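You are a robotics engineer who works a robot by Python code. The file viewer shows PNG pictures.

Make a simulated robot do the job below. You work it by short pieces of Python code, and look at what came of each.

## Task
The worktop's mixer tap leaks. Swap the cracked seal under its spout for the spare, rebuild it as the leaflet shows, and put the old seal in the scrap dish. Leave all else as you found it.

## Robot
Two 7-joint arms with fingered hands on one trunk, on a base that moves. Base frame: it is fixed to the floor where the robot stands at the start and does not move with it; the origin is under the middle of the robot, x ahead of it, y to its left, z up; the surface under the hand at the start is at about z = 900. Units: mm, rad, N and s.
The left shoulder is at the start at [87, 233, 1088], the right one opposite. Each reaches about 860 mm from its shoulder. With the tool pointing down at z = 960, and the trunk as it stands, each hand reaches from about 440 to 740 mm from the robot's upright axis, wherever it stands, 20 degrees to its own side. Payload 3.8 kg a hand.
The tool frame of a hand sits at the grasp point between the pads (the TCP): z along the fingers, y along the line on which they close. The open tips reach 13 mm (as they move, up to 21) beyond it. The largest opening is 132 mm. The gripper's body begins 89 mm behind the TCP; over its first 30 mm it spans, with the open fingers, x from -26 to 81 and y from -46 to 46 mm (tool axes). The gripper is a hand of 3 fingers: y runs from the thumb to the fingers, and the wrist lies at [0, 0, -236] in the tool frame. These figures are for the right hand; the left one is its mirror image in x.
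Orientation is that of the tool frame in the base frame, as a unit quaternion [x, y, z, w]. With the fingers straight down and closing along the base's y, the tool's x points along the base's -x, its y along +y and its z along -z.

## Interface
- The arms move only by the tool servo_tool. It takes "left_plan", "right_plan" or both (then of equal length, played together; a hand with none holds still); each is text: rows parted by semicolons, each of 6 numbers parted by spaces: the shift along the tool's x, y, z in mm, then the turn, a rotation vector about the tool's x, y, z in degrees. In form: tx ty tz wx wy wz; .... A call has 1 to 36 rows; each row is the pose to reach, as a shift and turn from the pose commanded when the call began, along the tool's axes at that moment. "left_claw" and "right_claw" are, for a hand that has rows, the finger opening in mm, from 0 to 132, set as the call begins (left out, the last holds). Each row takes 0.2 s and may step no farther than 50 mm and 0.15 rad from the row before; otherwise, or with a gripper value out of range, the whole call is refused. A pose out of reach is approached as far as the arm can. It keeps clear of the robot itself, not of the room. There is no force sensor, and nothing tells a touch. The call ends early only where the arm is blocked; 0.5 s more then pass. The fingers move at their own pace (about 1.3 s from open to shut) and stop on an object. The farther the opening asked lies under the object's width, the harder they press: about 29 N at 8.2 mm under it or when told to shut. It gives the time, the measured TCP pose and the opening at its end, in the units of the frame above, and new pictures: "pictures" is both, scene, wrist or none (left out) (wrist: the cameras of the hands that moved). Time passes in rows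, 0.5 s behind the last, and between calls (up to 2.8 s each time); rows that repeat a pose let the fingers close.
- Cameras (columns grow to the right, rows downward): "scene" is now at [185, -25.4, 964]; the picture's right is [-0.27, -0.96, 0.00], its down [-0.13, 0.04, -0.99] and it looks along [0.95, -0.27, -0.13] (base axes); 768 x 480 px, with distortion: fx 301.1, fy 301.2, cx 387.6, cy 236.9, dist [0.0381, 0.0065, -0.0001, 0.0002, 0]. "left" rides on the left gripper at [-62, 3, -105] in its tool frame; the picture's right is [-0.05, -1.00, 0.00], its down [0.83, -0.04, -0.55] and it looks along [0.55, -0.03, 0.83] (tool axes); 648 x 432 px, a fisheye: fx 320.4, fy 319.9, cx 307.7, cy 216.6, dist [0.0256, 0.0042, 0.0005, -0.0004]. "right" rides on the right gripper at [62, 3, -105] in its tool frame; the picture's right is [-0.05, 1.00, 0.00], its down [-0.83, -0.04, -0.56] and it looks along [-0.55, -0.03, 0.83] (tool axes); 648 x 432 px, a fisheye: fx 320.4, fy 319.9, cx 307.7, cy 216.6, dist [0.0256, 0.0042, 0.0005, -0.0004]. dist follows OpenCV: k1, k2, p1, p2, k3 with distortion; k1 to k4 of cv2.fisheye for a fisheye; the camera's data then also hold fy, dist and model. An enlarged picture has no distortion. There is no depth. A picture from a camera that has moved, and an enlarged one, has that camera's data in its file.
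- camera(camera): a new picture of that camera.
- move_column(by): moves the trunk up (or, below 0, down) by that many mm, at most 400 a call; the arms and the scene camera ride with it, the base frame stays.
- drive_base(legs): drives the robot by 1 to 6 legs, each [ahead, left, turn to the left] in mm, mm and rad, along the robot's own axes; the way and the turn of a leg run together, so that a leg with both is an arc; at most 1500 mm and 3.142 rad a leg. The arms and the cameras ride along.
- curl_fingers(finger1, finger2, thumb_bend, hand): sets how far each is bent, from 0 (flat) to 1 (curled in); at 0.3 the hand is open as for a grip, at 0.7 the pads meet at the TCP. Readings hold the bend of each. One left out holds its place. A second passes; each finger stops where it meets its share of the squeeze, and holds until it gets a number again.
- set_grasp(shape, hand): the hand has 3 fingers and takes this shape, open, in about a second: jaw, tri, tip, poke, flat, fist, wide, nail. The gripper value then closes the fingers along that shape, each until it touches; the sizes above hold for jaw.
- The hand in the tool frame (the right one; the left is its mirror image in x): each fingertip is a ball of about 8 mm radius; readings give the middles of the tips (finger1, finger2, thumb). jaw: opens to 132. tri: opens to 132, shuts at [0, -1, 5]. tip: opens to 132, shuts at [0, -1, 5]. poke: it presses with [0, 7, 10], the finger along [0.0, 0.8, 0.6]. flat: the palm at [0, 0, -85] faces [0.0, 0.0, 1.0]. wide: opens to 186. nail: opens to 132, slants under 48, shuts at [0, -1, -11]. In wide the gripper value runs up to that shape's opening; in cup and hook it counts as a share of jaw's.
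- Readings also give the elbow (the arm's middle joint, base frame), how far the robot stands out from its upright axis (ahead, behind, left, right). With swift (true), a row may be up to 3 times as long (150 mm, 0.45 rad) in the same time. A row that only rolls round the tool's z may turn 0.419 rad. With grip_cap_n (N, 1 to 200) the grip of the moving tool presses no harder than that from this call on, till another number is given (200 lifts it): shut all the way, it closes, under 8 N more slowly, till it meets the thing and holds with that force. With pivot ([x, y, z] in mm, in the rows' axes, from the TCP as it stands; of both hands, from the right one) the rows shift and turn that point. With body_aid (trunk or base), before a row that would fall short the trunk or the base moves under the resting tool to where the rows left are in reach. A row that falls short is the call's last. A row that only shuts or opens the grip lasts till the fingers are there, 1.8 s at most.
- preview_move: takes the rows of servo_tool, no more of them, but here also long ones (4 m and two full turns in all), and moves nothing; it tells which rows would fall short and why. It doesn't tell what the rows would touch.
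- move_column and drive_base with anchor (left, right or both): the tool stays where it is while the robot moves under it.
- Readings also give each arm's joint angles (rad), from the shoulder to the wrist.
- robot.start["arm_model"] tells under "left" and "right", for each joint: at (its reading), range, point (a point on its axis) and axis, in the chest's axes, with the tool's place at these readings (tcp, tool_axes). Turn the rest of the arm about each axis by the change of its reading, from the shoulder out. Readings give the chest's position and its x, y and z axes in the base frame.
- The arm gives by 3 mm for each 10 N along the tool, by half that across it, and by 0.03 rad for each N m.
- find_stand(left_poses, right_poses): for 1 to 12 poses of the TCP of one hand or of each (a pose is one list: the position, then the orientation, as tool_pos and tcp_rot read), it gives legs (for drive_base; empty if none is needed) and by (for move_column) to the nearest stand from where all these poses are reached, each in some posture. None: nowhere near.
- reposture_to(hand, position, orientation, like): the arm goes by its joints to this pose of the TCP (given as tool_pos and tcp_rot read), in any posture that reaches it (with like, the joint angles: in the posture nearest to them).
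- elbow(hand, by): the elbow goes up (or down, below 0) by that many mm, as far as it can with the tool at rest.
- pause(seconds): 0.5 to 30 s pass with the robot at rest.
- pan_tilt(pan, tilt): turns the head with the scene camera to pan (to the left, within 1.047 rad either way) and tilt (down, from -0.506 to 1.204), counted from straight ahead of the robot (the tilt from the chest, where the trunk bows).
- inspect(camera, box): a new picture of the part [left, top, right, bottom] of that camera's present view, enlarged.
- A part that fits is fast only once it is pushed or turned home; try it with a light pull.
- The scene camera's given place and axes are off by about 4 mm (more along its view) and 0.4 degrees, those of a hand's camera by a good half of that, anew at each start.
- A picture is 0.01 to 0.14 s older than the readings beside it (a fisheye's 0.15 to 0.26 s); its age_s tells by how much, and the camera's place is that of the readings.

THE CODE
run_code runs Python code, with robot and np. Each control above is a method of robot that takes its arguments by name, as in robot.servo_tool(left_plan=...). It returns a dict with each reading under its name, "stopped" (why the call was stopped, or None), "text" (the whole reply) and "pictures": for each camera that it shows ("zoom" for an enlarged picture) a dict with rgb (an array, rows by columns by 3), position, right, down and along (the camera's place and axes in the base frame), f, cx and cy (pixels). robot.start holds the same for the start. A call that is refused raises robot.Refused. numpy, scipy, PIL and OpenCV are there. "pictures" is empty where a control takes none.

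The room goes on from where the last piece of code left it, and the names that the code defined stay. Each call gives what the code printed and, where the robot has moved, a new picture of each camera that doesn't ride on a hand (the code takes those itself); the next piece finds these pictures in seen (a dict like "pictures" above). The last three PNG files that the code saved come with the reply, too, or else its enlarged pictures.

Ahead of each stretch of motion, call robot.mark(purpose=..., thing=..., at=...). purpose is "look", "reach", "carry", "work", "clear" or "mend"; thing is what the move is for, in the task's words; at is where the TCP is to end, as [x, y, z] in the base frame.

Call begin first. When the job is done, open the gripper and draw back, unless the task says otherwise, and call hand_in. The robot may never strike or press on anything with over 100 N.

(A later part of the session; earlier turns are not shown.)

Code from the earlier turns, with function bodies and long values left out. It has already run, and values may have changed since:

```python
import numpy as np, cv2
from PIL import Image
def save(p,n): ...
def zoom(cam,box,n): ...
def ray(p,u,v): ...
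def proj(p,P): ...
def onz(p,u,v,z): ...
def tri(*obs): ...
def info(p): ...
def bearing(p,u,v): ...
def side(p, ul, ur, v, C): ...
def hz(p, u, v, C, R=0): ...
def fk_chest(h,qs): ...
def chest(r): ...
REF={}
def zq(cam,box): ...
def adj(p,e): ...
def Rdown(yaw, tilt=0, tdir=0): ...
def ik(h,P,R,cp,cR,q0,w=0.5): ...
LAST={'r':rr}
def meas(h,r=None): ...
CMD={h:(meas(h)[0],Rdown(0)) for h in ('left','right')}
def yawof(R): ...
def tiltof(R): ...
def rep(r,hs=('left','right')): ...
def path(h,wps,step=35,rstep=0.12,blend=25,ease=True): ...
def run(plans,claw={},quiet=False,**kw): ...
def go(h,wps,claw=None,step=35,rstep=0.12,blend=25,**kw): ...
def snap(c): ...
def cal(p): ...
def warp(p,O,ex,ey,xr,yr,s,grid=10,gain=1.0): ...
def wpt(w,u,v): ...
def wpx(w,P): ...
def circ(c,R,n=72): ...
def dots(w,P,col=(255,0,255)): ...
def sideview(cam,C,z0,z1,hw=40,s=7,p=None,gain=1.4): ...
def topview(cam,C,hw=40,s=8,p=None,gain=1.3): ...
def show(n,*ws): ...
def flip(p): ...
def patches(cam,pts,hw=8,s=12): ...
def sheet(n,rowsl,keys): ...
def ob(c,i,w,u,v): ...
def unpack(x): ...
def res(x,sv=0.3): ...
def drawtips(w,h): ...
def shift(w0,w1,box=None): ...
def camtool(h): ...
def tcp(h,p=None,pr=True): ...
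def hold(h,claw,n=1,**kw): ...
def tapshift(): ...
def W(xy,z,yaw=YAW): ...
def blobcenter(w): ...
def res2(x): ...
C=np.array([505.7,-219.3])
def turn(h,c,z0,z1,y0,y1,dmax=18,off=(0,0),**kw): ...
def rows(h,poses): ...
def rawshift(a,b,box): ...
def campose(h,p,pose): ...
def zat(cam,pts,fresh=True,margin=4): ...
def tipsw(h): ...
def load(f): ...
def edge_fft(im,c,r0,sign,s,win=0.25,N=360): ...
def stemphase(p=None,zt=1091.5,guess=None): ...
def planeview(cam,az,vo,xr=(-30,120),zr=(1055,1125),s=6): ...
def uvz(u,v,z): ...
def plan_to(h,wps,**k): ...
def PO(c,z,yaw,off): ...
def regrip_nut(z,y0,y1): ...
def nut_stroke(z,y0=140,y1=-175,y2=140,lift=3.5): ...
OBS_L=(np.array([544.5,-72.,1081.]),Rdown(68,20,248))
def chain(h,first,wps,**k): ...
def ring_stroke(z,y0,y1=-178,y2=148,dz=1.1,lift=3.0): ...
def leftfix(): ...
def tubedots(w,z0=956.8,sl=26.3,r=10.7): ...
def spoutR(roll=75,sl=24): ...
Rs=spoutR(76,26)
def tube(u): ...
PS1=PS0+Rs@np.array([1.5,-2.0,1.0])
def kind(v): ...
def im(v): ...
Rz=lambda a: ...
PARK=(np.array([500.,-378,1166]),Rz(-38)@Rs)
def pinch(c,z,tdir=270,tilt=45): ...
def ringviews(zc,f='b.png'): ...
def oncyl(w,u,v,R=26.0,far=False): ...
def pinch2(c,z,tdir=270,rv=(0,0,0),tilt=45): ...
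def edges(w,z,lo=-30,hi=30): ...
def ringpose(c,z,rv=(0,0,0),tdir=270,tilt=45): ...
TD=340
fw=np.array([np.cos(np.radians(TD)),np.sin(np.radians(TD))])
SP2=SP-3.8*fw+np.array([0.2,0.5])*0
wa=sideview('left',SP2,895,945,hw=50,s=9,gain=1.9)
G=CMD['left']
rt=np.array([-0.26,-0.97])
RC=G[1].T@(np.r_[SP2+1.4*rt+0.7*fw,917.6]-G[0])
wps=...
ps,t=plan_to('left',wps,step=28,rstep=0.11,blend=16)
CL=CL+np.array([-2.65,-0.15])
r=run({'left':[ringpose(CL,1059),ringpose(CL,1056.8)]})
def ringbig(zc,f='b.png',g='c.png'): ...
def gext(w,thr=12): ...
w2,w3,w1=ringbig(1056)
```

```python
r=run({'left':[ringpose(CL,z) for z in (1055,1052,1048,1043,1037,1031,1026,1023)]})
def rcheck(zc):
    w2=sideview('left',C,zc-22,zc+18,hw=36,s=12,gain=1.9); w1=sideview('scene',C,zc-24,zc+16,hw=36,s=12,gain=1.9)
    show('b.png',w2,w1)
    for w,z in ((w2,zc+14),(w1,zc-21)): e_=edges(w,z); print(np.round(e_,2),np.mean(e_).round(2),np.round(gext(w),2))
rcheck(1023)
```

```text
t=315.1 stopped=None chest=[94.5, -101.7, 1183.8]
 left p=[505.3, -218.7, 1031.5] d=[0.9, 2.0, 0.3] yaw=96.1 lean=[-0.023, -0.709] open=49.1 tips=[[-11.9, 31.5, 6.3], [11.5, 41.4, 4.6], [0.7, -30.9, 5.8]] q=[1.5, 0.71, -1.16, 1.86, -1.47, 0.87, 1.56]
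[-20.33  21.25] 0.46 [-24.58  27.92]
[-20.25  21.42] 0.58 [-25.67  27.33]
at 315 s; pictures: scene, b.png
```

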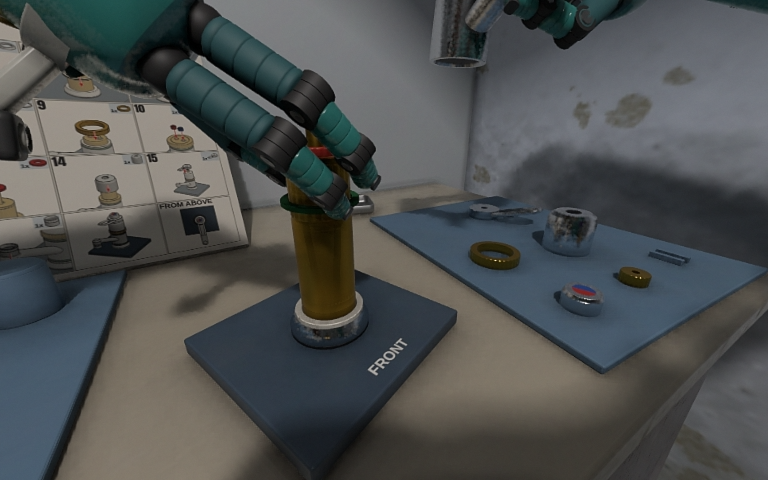

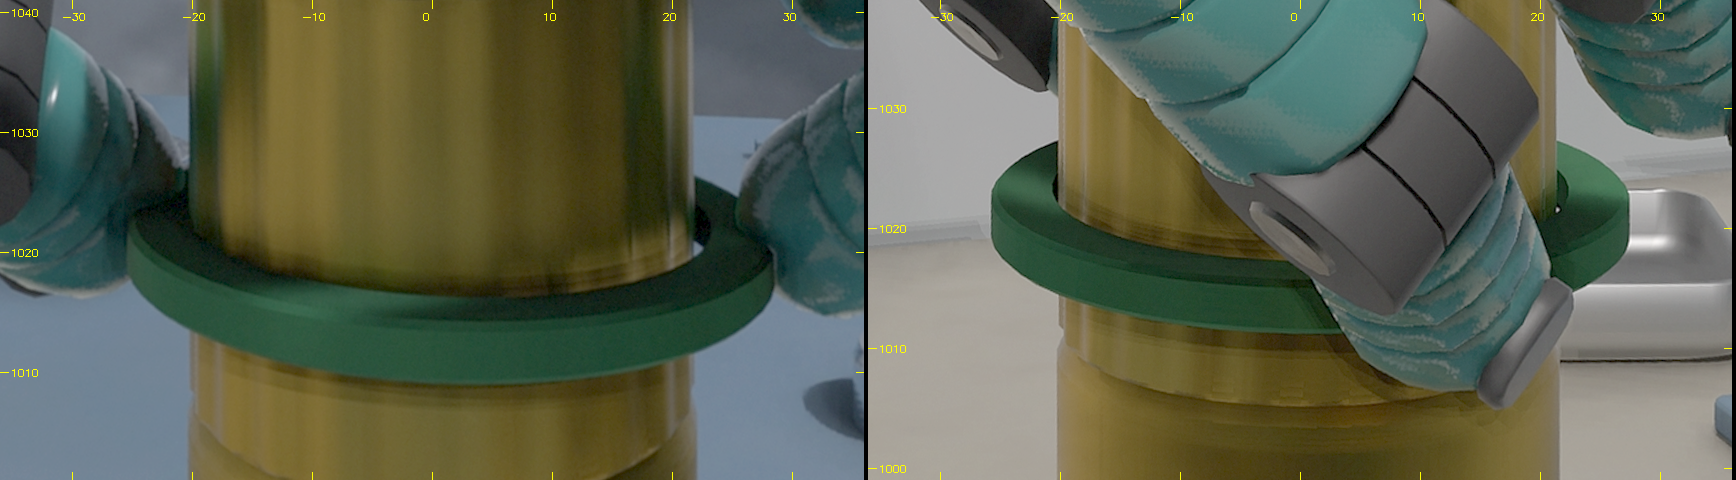

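```python
CL=CL+np.array([1.5,0.0])
r=run({'left':[ringpose(CL,z) for z in (1021,1017,1013,1009,1004,998,992,987,984)]})
rcheck(984)
```

```text
t=317.2 stopped=None chest=[94.3, -101.7, 1183.8]
 left p=[507.5, -218.2, 992.9] d=[1.6, 2.5, 0.7] yaw=96.1 lean=[-0.023, -0.709] open=49.1 tips=[[-11.4, 32.0, 5.6], [11.5, 41.4, 4.6], [0.7, -30.9, 5.8]] q=[1.44, 0.69, -1.2, 1.84, -1.52, 0.82, 1.53]
[-20.25  21.75] 0.75 [-25.83  26.33]
[-20.08  21.67] 0.79 [-26.    26.75]
at 317 s; pictures: scene, b.png
```

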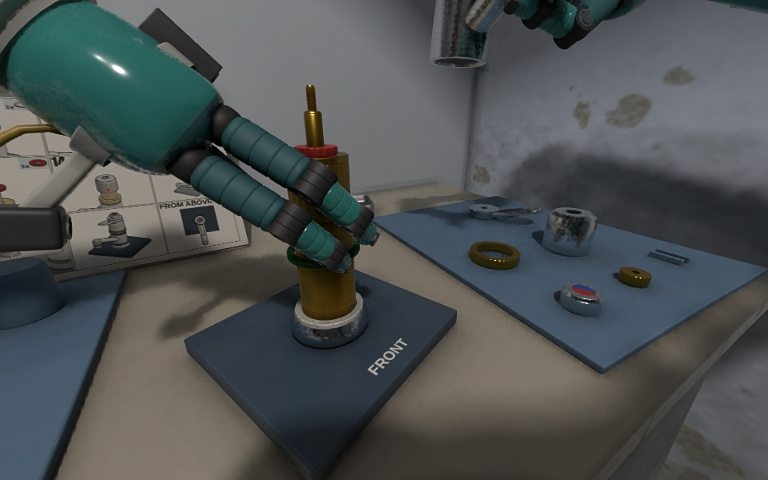

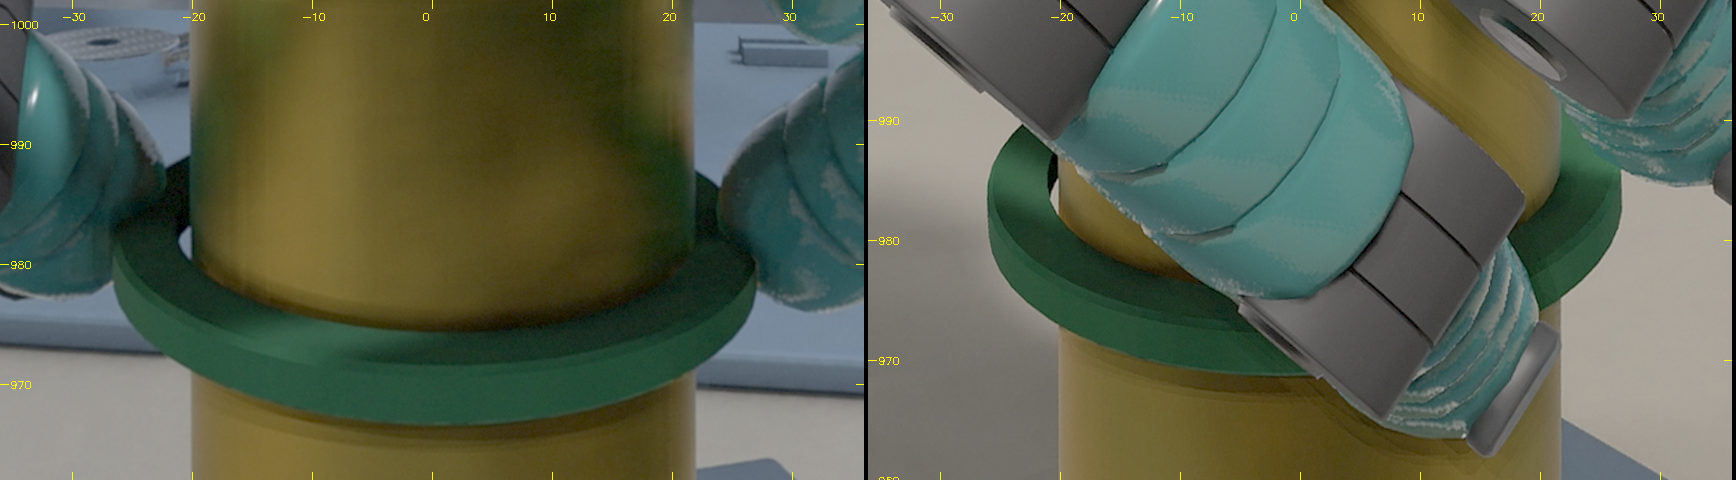

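```python
CL=CL+np.array([-0.5,-0.3])
r=run({'left':[ringpose(CL,z) for z in (982,977,970,963,956,950,946,943.5)]})
rcheck(943)
```

```text
t=319.1 stopped=None chest=[94.4, -101.7, 1183.8]
 left p=[507.2, -220.1, 950.8] d=[1.8, 0.9, -0.9] yaw=96.1 lean=[-0.023, -0.709] open=49.1 tips=[[-11.4, 32.0, 5.6], [11.5, 41.4, 4.6], [0.7, -30.9, 5.8]] q=[1.37, 0.67, -1.24, 1.82, -1.58, 0.78, 1.5]
[-20.42  21.25] 0.42 [-24.92  26.83]
[-23.17  14.67] -4.25 [-20.08  25.5 ]
at 319 s; pictures: scene, b.png
```

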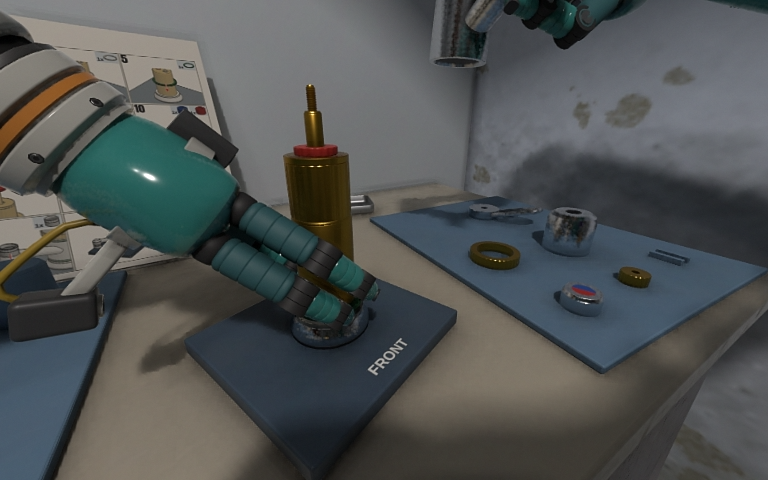

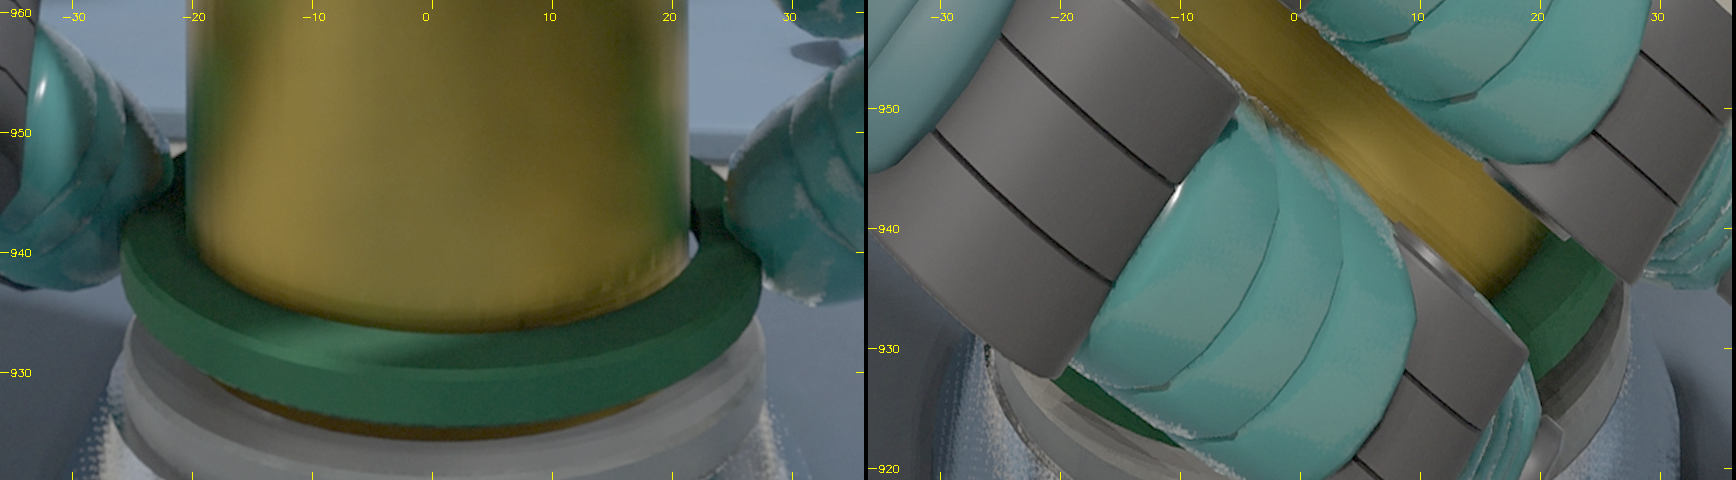

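```python
r=run({'left':[ringpose(CL+[0.3,0],z) for z in (941.5,939.5,938.6)]})
wa=sideview('left',C,912,952,hw=40,s=12,gain=1.9)
robot.mark(purpose='clear',thing='spare seal',at=list(map(float,OBS_L[0])))
r=robot.curl_fingers(finger1=0.51,thumb_bend=0.535,hand='left'); LAST['r']=r; rep(r,['left'])
wb=sideview('left',C,912,952,hw=40,s=12,gain=1.9); show('b.png',wa,wb); w3=sideview('right',C,895,965,hw=40,s=10,gain=1.9); show('c.png',w3)
```

```text
t=320.2 stopped=None chest=[94.2, -101.6, 1183.8]
 left p=[506.9, -219.9, 947.5] d=[1.2, 1.1, 0.7] yaw=96.1 lean=[-0.023, -0.709] open=49.0 tips=[[-11.4, 32.0, 5.6], [11.5, 41.4, 4.6], [0.7, -30.9, 5.8]] q=[1.36, 0.66, -1.25, 1.82, -1.58, 0.77, 1.5]
t=321.1 stopped=None chest=[94.4, -101.7, 1183.8]
 left p=[507.2, -220.3, 947.1] d=[1.5, 0.7, 0.3] yaw=96.1 lean=[-0.023, -0.709] open=63.3 tips=[[-11.9, 39.8, 5.6], [11.5, 41.4, 4.6], [0.0, -38.1, 3.5]] q=[1.36, 0.66, -1.25, 1.82, -1.59, 0.77, 1.5]
at 321 s; pictures: scene, b.png, c.png
```

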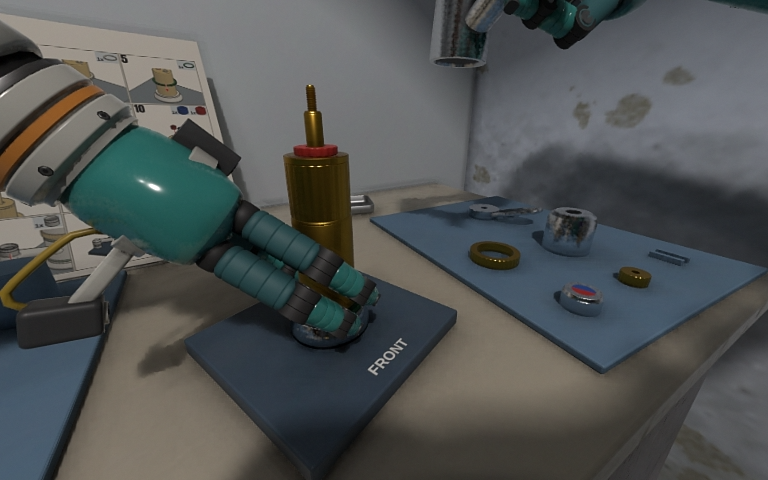

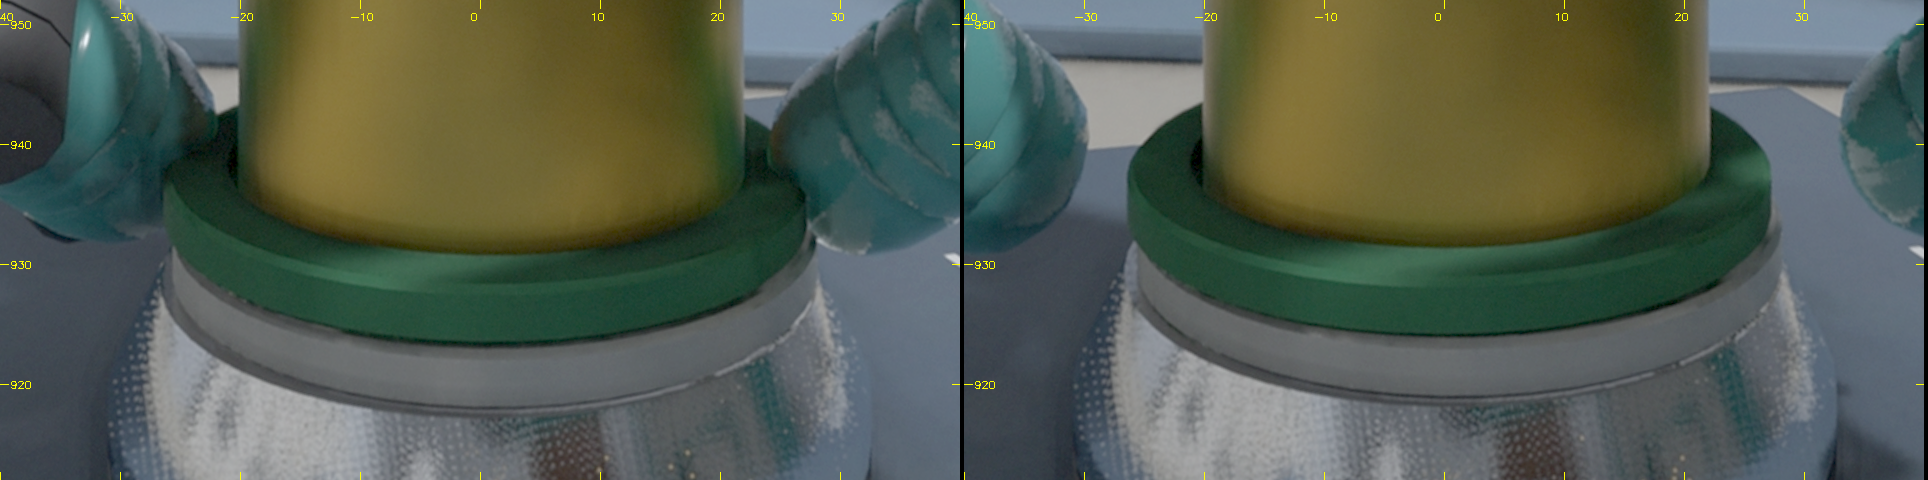

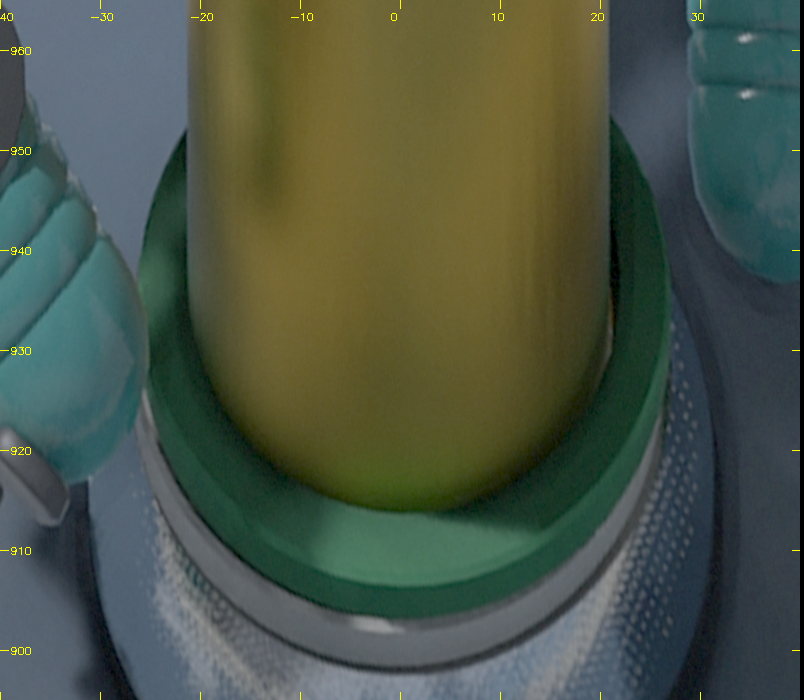

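```python
c0=CMD['left']
wps=[(c0[0]+[0,8,10],c0[1]),(c0[0]+[0,62,42],c0[1]),OBS_L]
r=go('left',wps,step=26,rstep=0.1,blend=10,grip_cap_n=200)
pr=snap('right'); a=pr['rgb'][230:372,240:420]; b=REF['sp116_r']['rgb'][230:372,240:420]
up=lambda x: np.array(Image.fromarray(x).resize((900,710),Image.LANCZOS))
show('b.png',up(b),up(a))
w1=sideview('scene',C,905,975,hw=45,s=10); w2=sideview('left',C,905,975,hw=45,s=10); show('c.png',w1,w2)
```

```text
t=323.7 stopped=None chest=[94.3, -101.6, 1183.8]
 left p=[545.4, -68.5, 1082.3] d=[0.9, 3.5, 1.3] yaw=68.1 lean=[-0.128, -0.317] open=63.4 tips=[[-11.9, 39.8, 5.6], [11.5, 41.4, 4.6], [0.0, -38.1, 3.5]] q=[1.67, 0.85, -1.11, 1.62, -1.18, 1.5, 0.79]
at 324 s; pictures: scene, b.png, c.png
```

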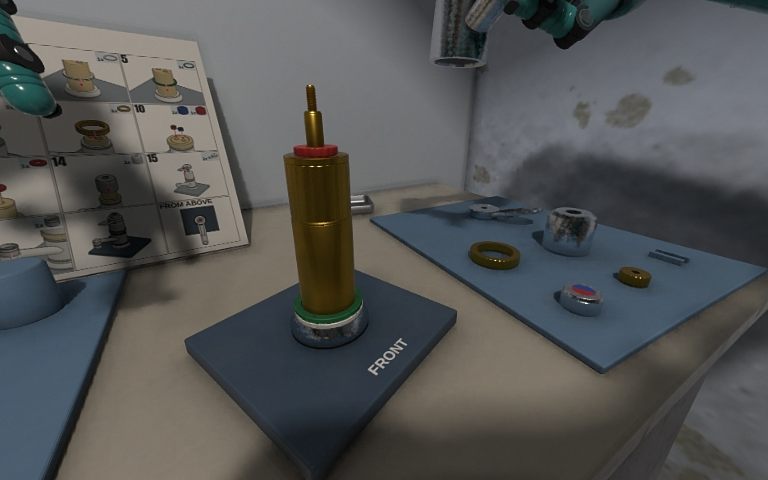

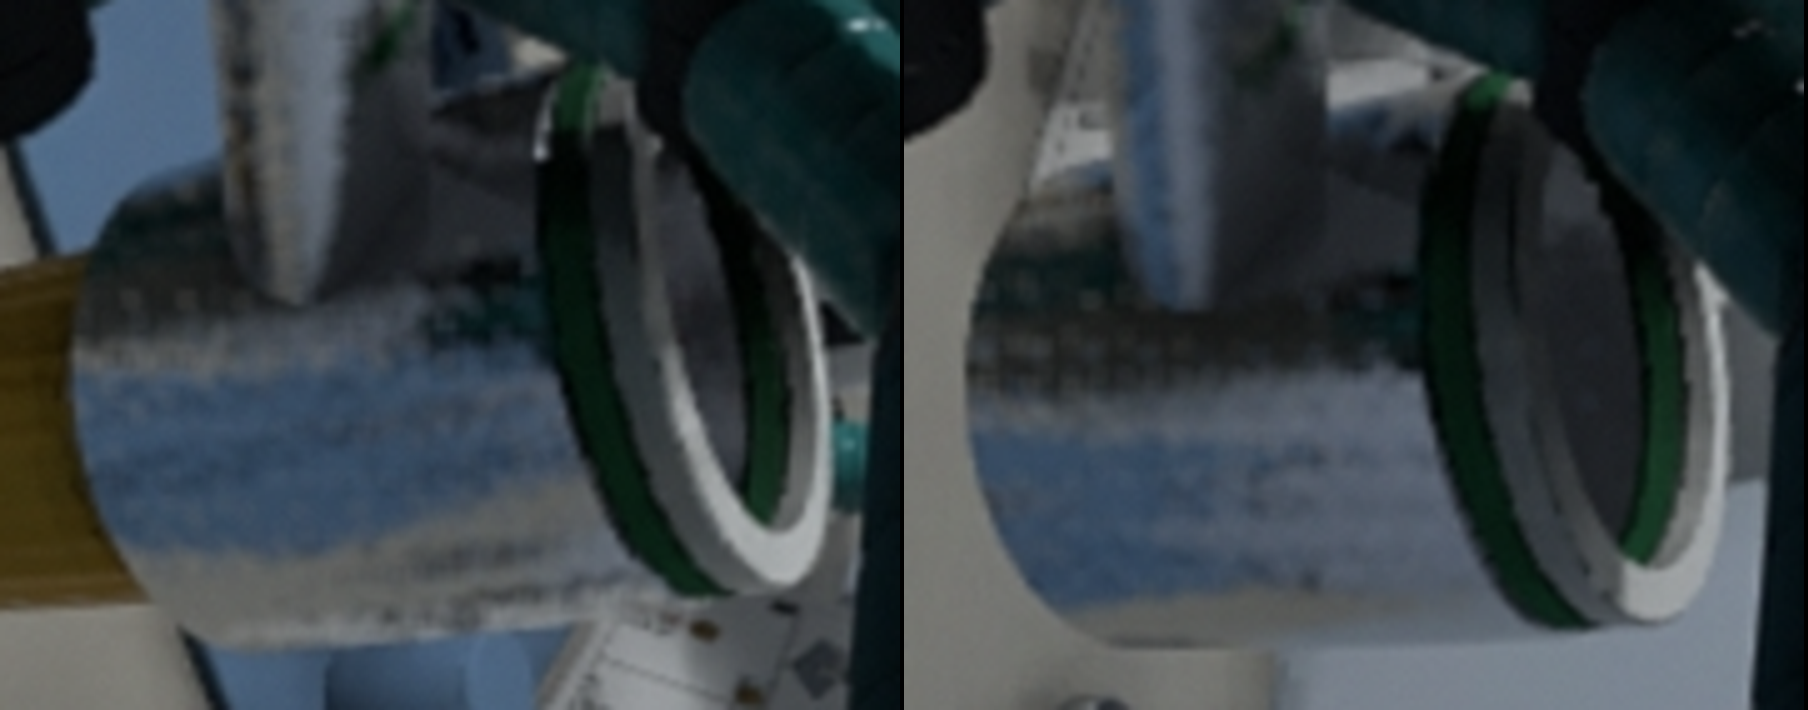

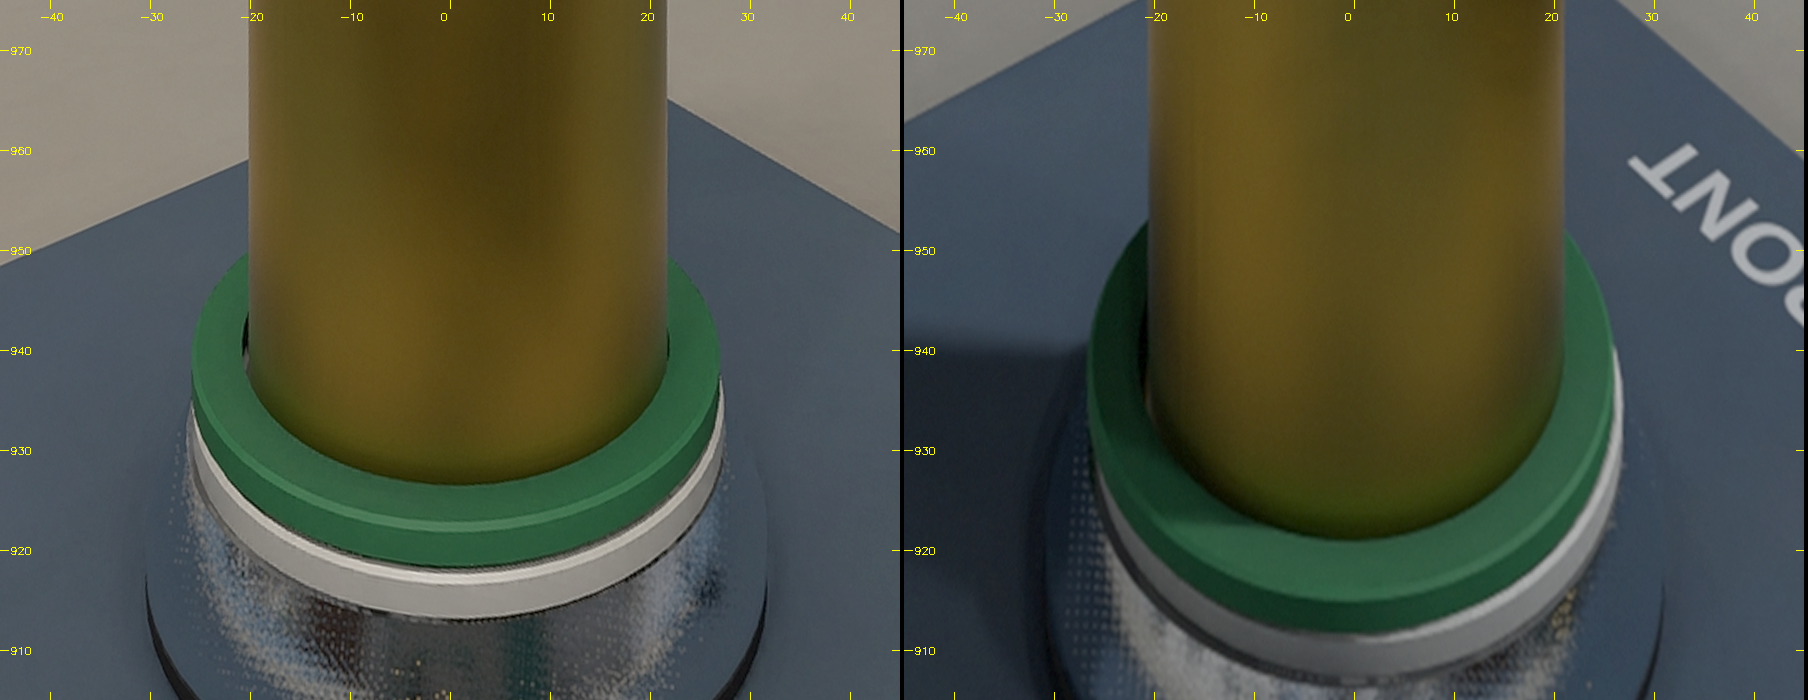

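```python
SL0=Rs.T@(np.r_[C,941]-PS1)   # sleeve's bottom centre in the tool frame
Sb=PARK[0]+PARK[1]@SL0; print(Sb)
w1=sideview('scene',Sb[:2],1105,1190,hw=42,s=11,gain=1.5); w2=sideview('left',Sb[:2],1105,1190,hw=42,s=11,gain=1.5)
show('b.png',w1,w2); print(w1['ex'],w2['ex'])
pr=snap('right'); show('c.png',REF['sp116_r']['rgb'],pr['rgb'])
```

```text
[ 560.3074 -387.3957 1122.0518]
[-0.6817 -0.7316  0.    ] [-0.9991  0.0422  0.    ]
at 324 s; pictures: b.png, c.png
```

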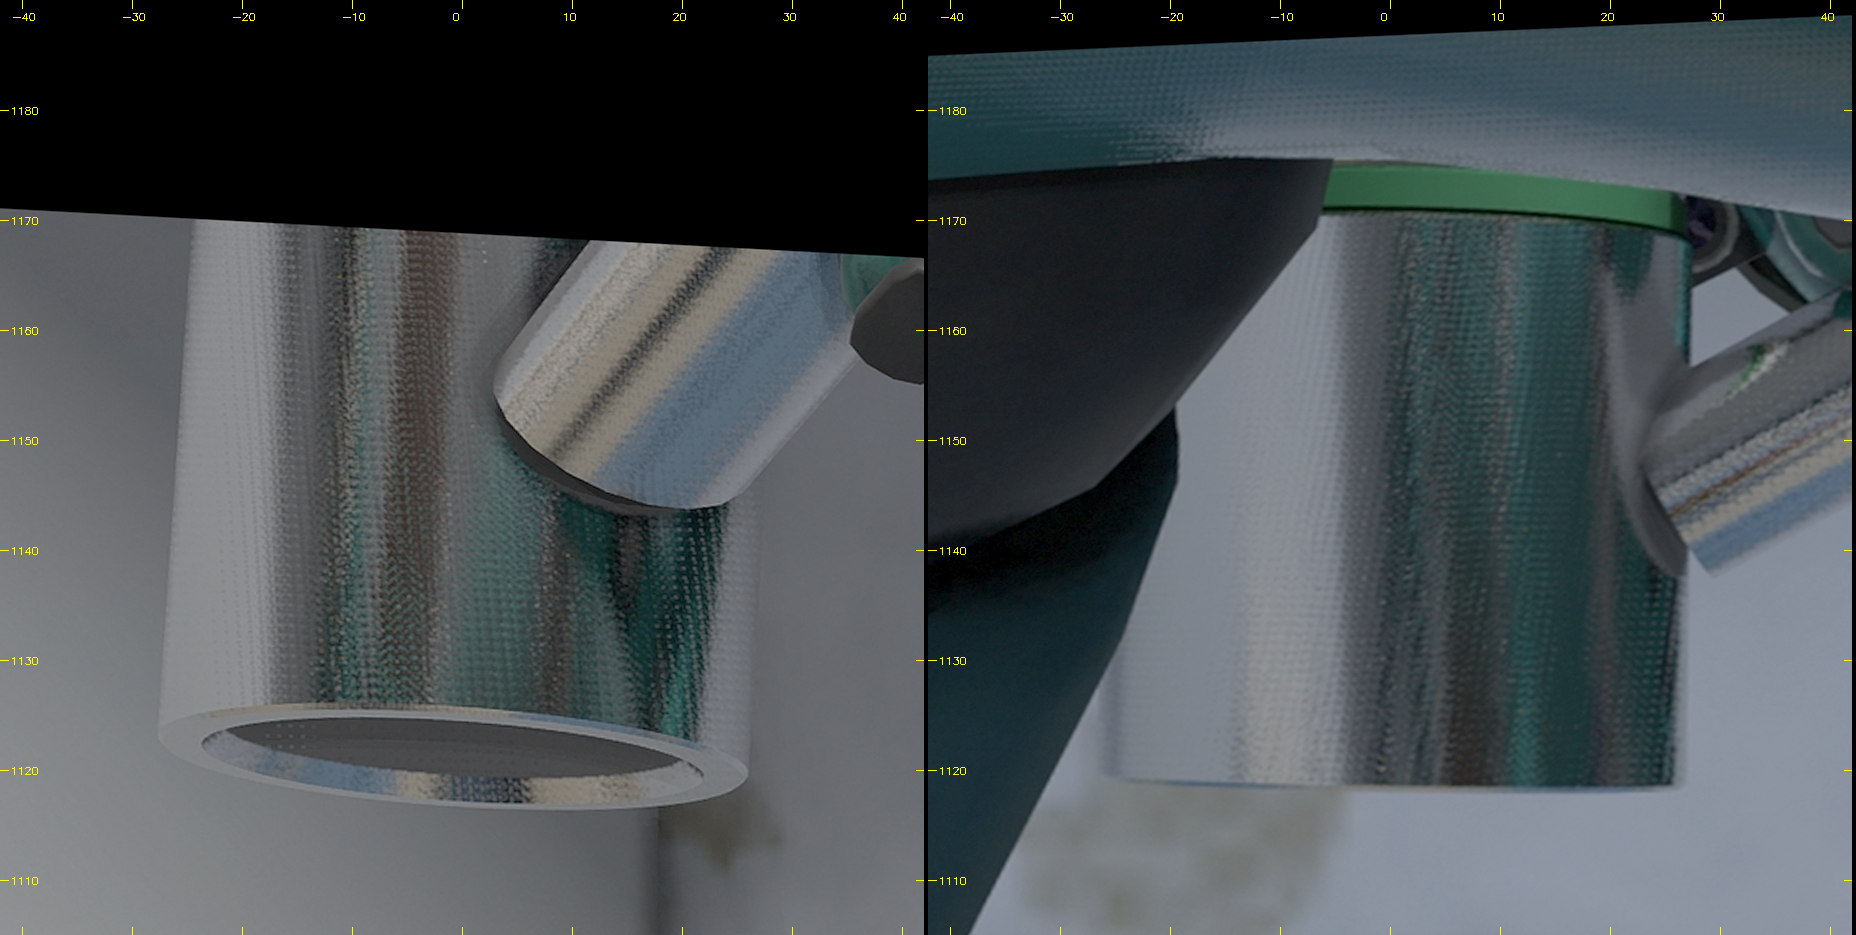

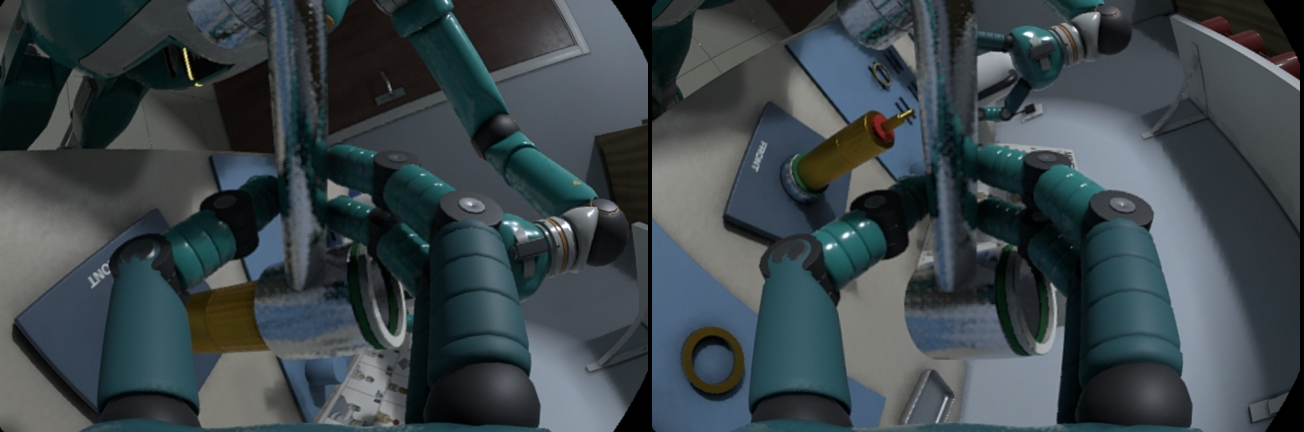

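```python
def setspout(pose,Sb,t,az):
    # store the spout's frame in the tool frame: bottom centre Sb, axis lean t, tube azimuth az
    zc=np.r_[t,1.]; zc/=np.linalg.norm(zc); u=np.array([np.cos(np.radians(az)),np.sin(np.radians(az)),0]); u-=zc*(u@zc); u/=np.linalg.norm(u)
    global SPF; SPF=(pose[1].T@(Sb-pose[0]),pose[1].T@np.stack([u,np.cross(zc,u),zc],1))
def spose(c,z,az):
    R=Rz(az)@SPF[1].T; return (np.r_[np.array(c)[:2],z]-R@SPF[0],R)
setspout(PARK,Sb+[0.1,1.85,-0.5],(-0.0205,-0.074),206.9-38-1.5)
AZT=203.0; CS=C.copy()
wps=[spose(C+[8,-35],1121,198),spose(CS,1119,AZT),spose(CS,1058,AZT)]
ps,t=plan_to('right',wps,step=17,rstep=0.07,blend=12); print(len(ps),t[:80])
print([(p+R@SPF[0]-np.r_[C,0]).round(0).tolist() for p,R in ps[-9:]])
robot.mark(purpose='carry',thing='spout',at=list(map(float,spose(CS,941,AZT)[0])))
r=run({'right':ps})
def spviews(z0=1025,z1=1125):
    w1=sideview('scene',C,z0,z1,hw=40,s=10,gain=1.5); w2=sideview('left',C,z0,z1,hw=40,s=10,gain=1.5); show('b.png',w1,w2); return w1,w2
w1,w2=spviews()
```

```text
15 every row is in reach
right fingertips at the last pose, as now bent (base frame
[[18.0, -59.0, 1121.0], [11.0, -43.0, 1121.0], [6.0, -26.0, 1120.0], [2.0, -8.0, 1119.0], [0.0, -0.0, 1109.0], [0.0, 0.0, 1093.0], [0.0, 0.0, 1077.0], [0.0, 0.0, 1064.0], [0.0, 0.0, 1058.0]]
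t=327.3 stopped=None chest=[92.9, -100.7, 1182.2]
 right p=[452.8, -245.9, 1103.2] d=[1.8, -0.8, 0.2] yaw=-29.9 lean=[-0.494, 0.819] open=17.4 tips=[[11.3, 14.0, 3.9], [-11.8, 13.9, 4.2], [-0.2, -17.3, 4.1]] q=[0.8, 0.94, -0.3, 1.71, 2.44, -1.66, -0.66]
at 327 s; pictures: scene, b.png
```

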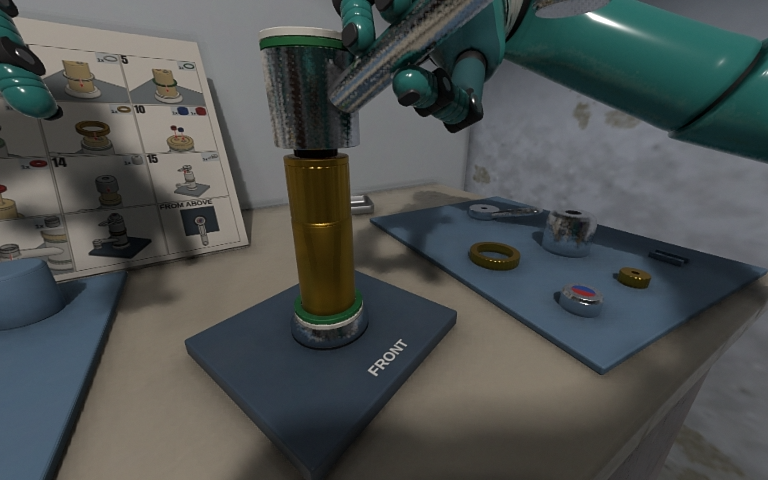

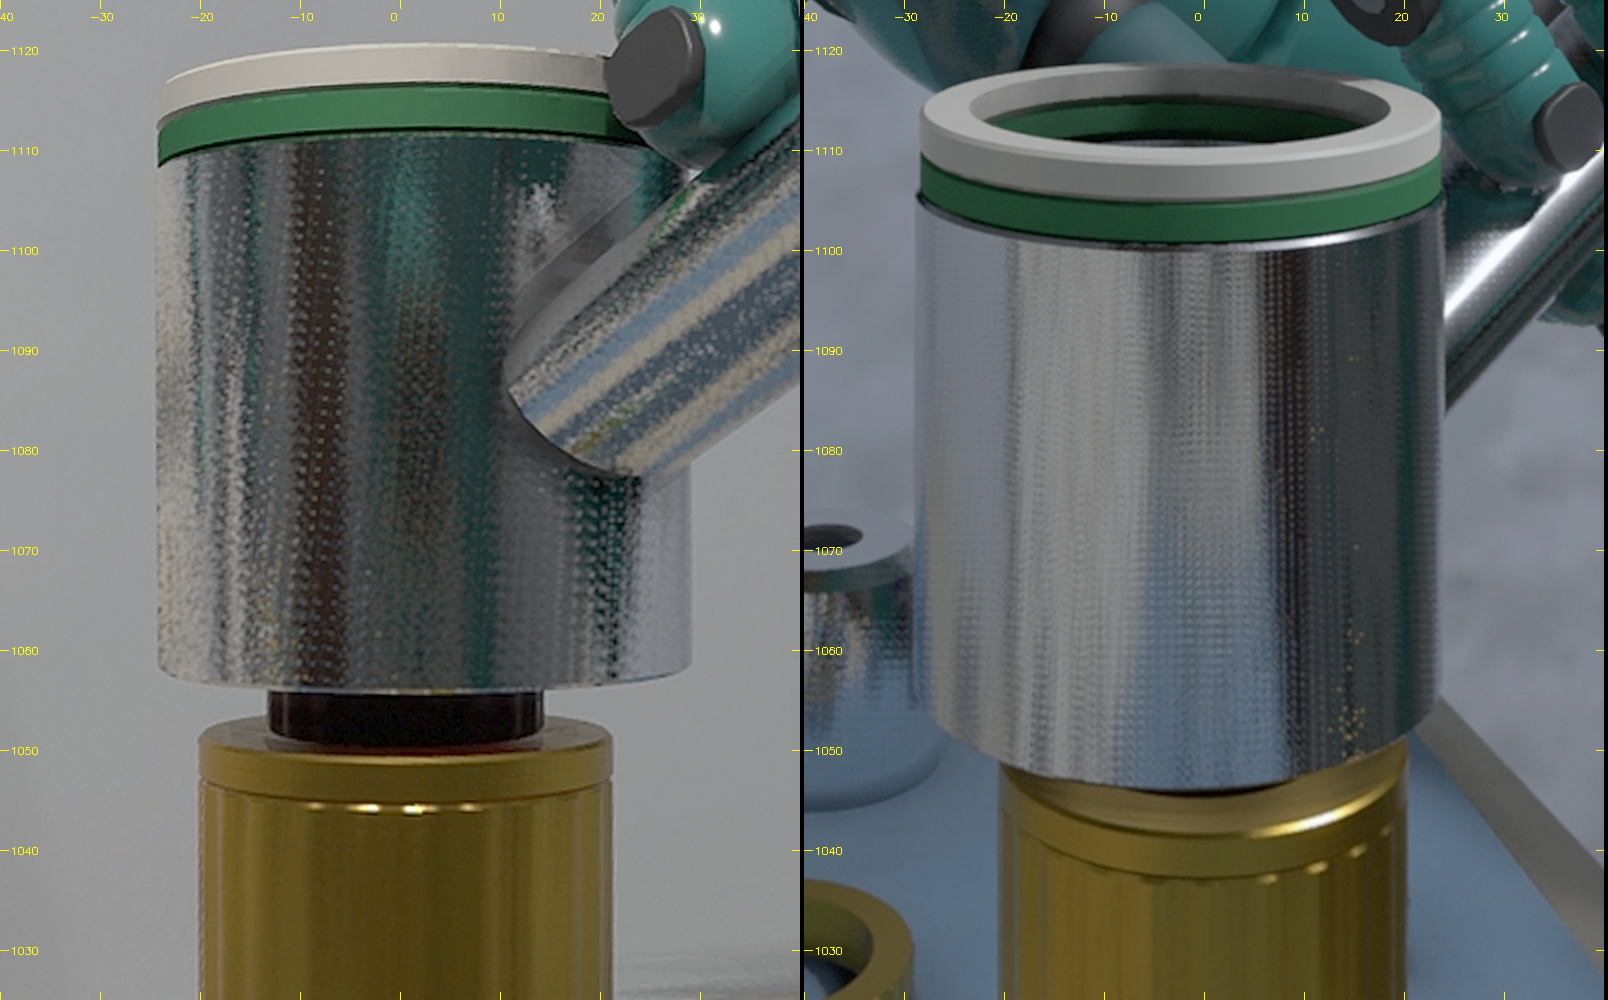

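```python
CS=CS+np.array([-2.05,2.56])
r=run({'right':[spose(CS,1056,AZT),spose(CS,1054,AZT)]})
w1,w2=spviews()
```

```text
t=328.0 stopped=None chest=[93.0, -100.8, 1182.2]
 right p=[449.9, -243.9, 1099.5] d=[0.9, -1.3, 0.5] yaw=-29.5 lean=[-0.492, 0.82] open=17.4 tips=[[11.3, 14.0, 3.9], [-11.8, 13.9, 4.2], [-0.2, -17.3, 4.1]] q=[0.79, 0.93, -0.3, 1.72, 2.43, -1.66, -0.66]
at 328 s; pictures: scene, b.png
```

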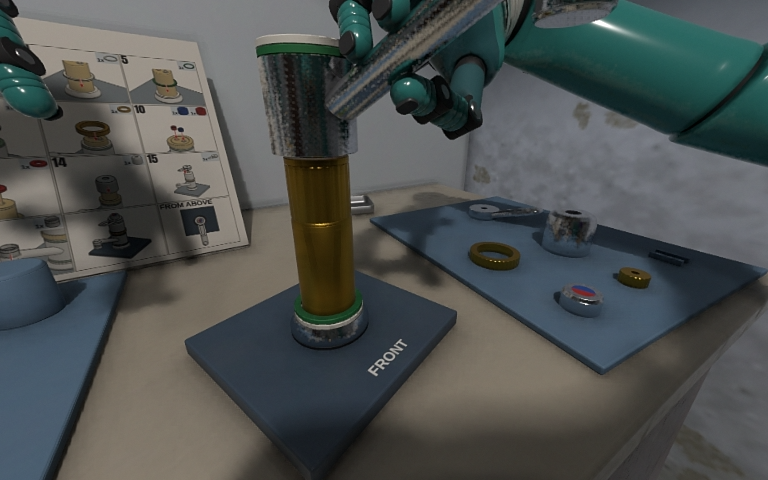

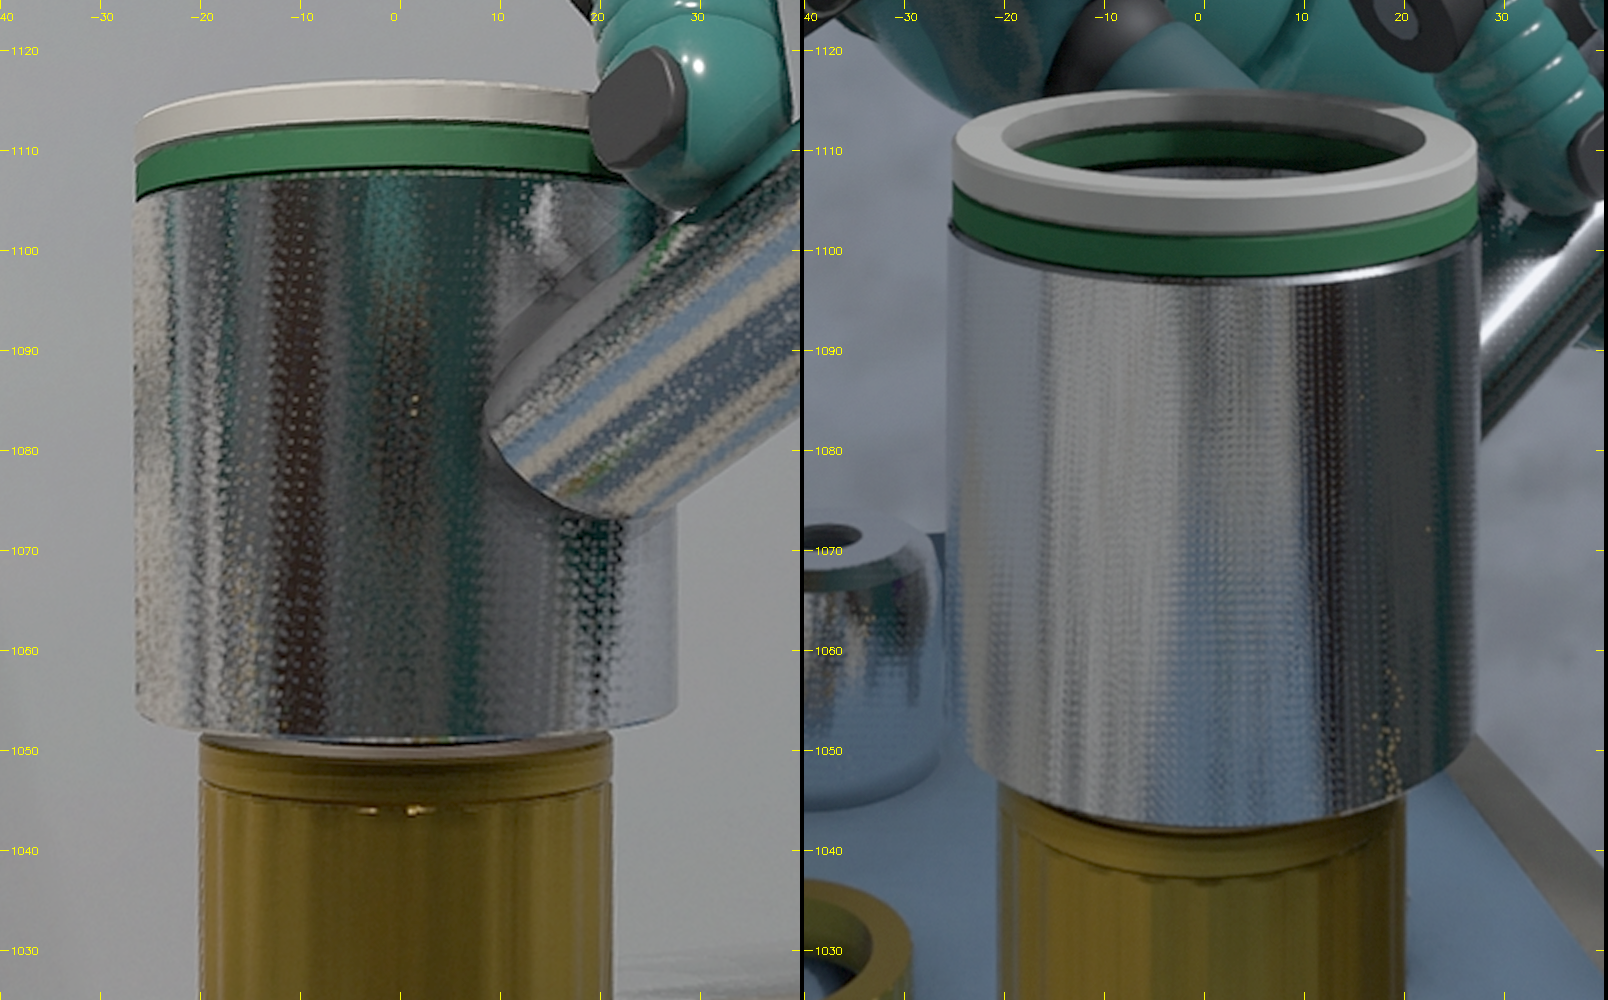

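```python
CS=CS+np.array([0.66,-0.22])
r=run({'right':[spose(CS,z,AZT) for z in (1053,1051,1048,1044,1038,1031,1024,1018,1013,1009,1006,1004.5)]})
w1,w2=spviews(985,1085)
```

```text
t=330.7 stopped=None chest=[92.7, -100.7, 1182.4]
 right p=[450.1, -243.6, 1050.3] d=[0.5, -0.8, 0.8] yaw=-29.5 lean=[-0.492, 0.82] open=17.4 tips=[[11.3, 14.0, 3.9], [-11.8, 13.9, 4.2], [-0.2, -17.3, 4.1]] q=[0.72, 0.9, -0.35, 1.7, 2.36, -1.66, -0.77]
at 331 s; pictures: scene, b.png
```

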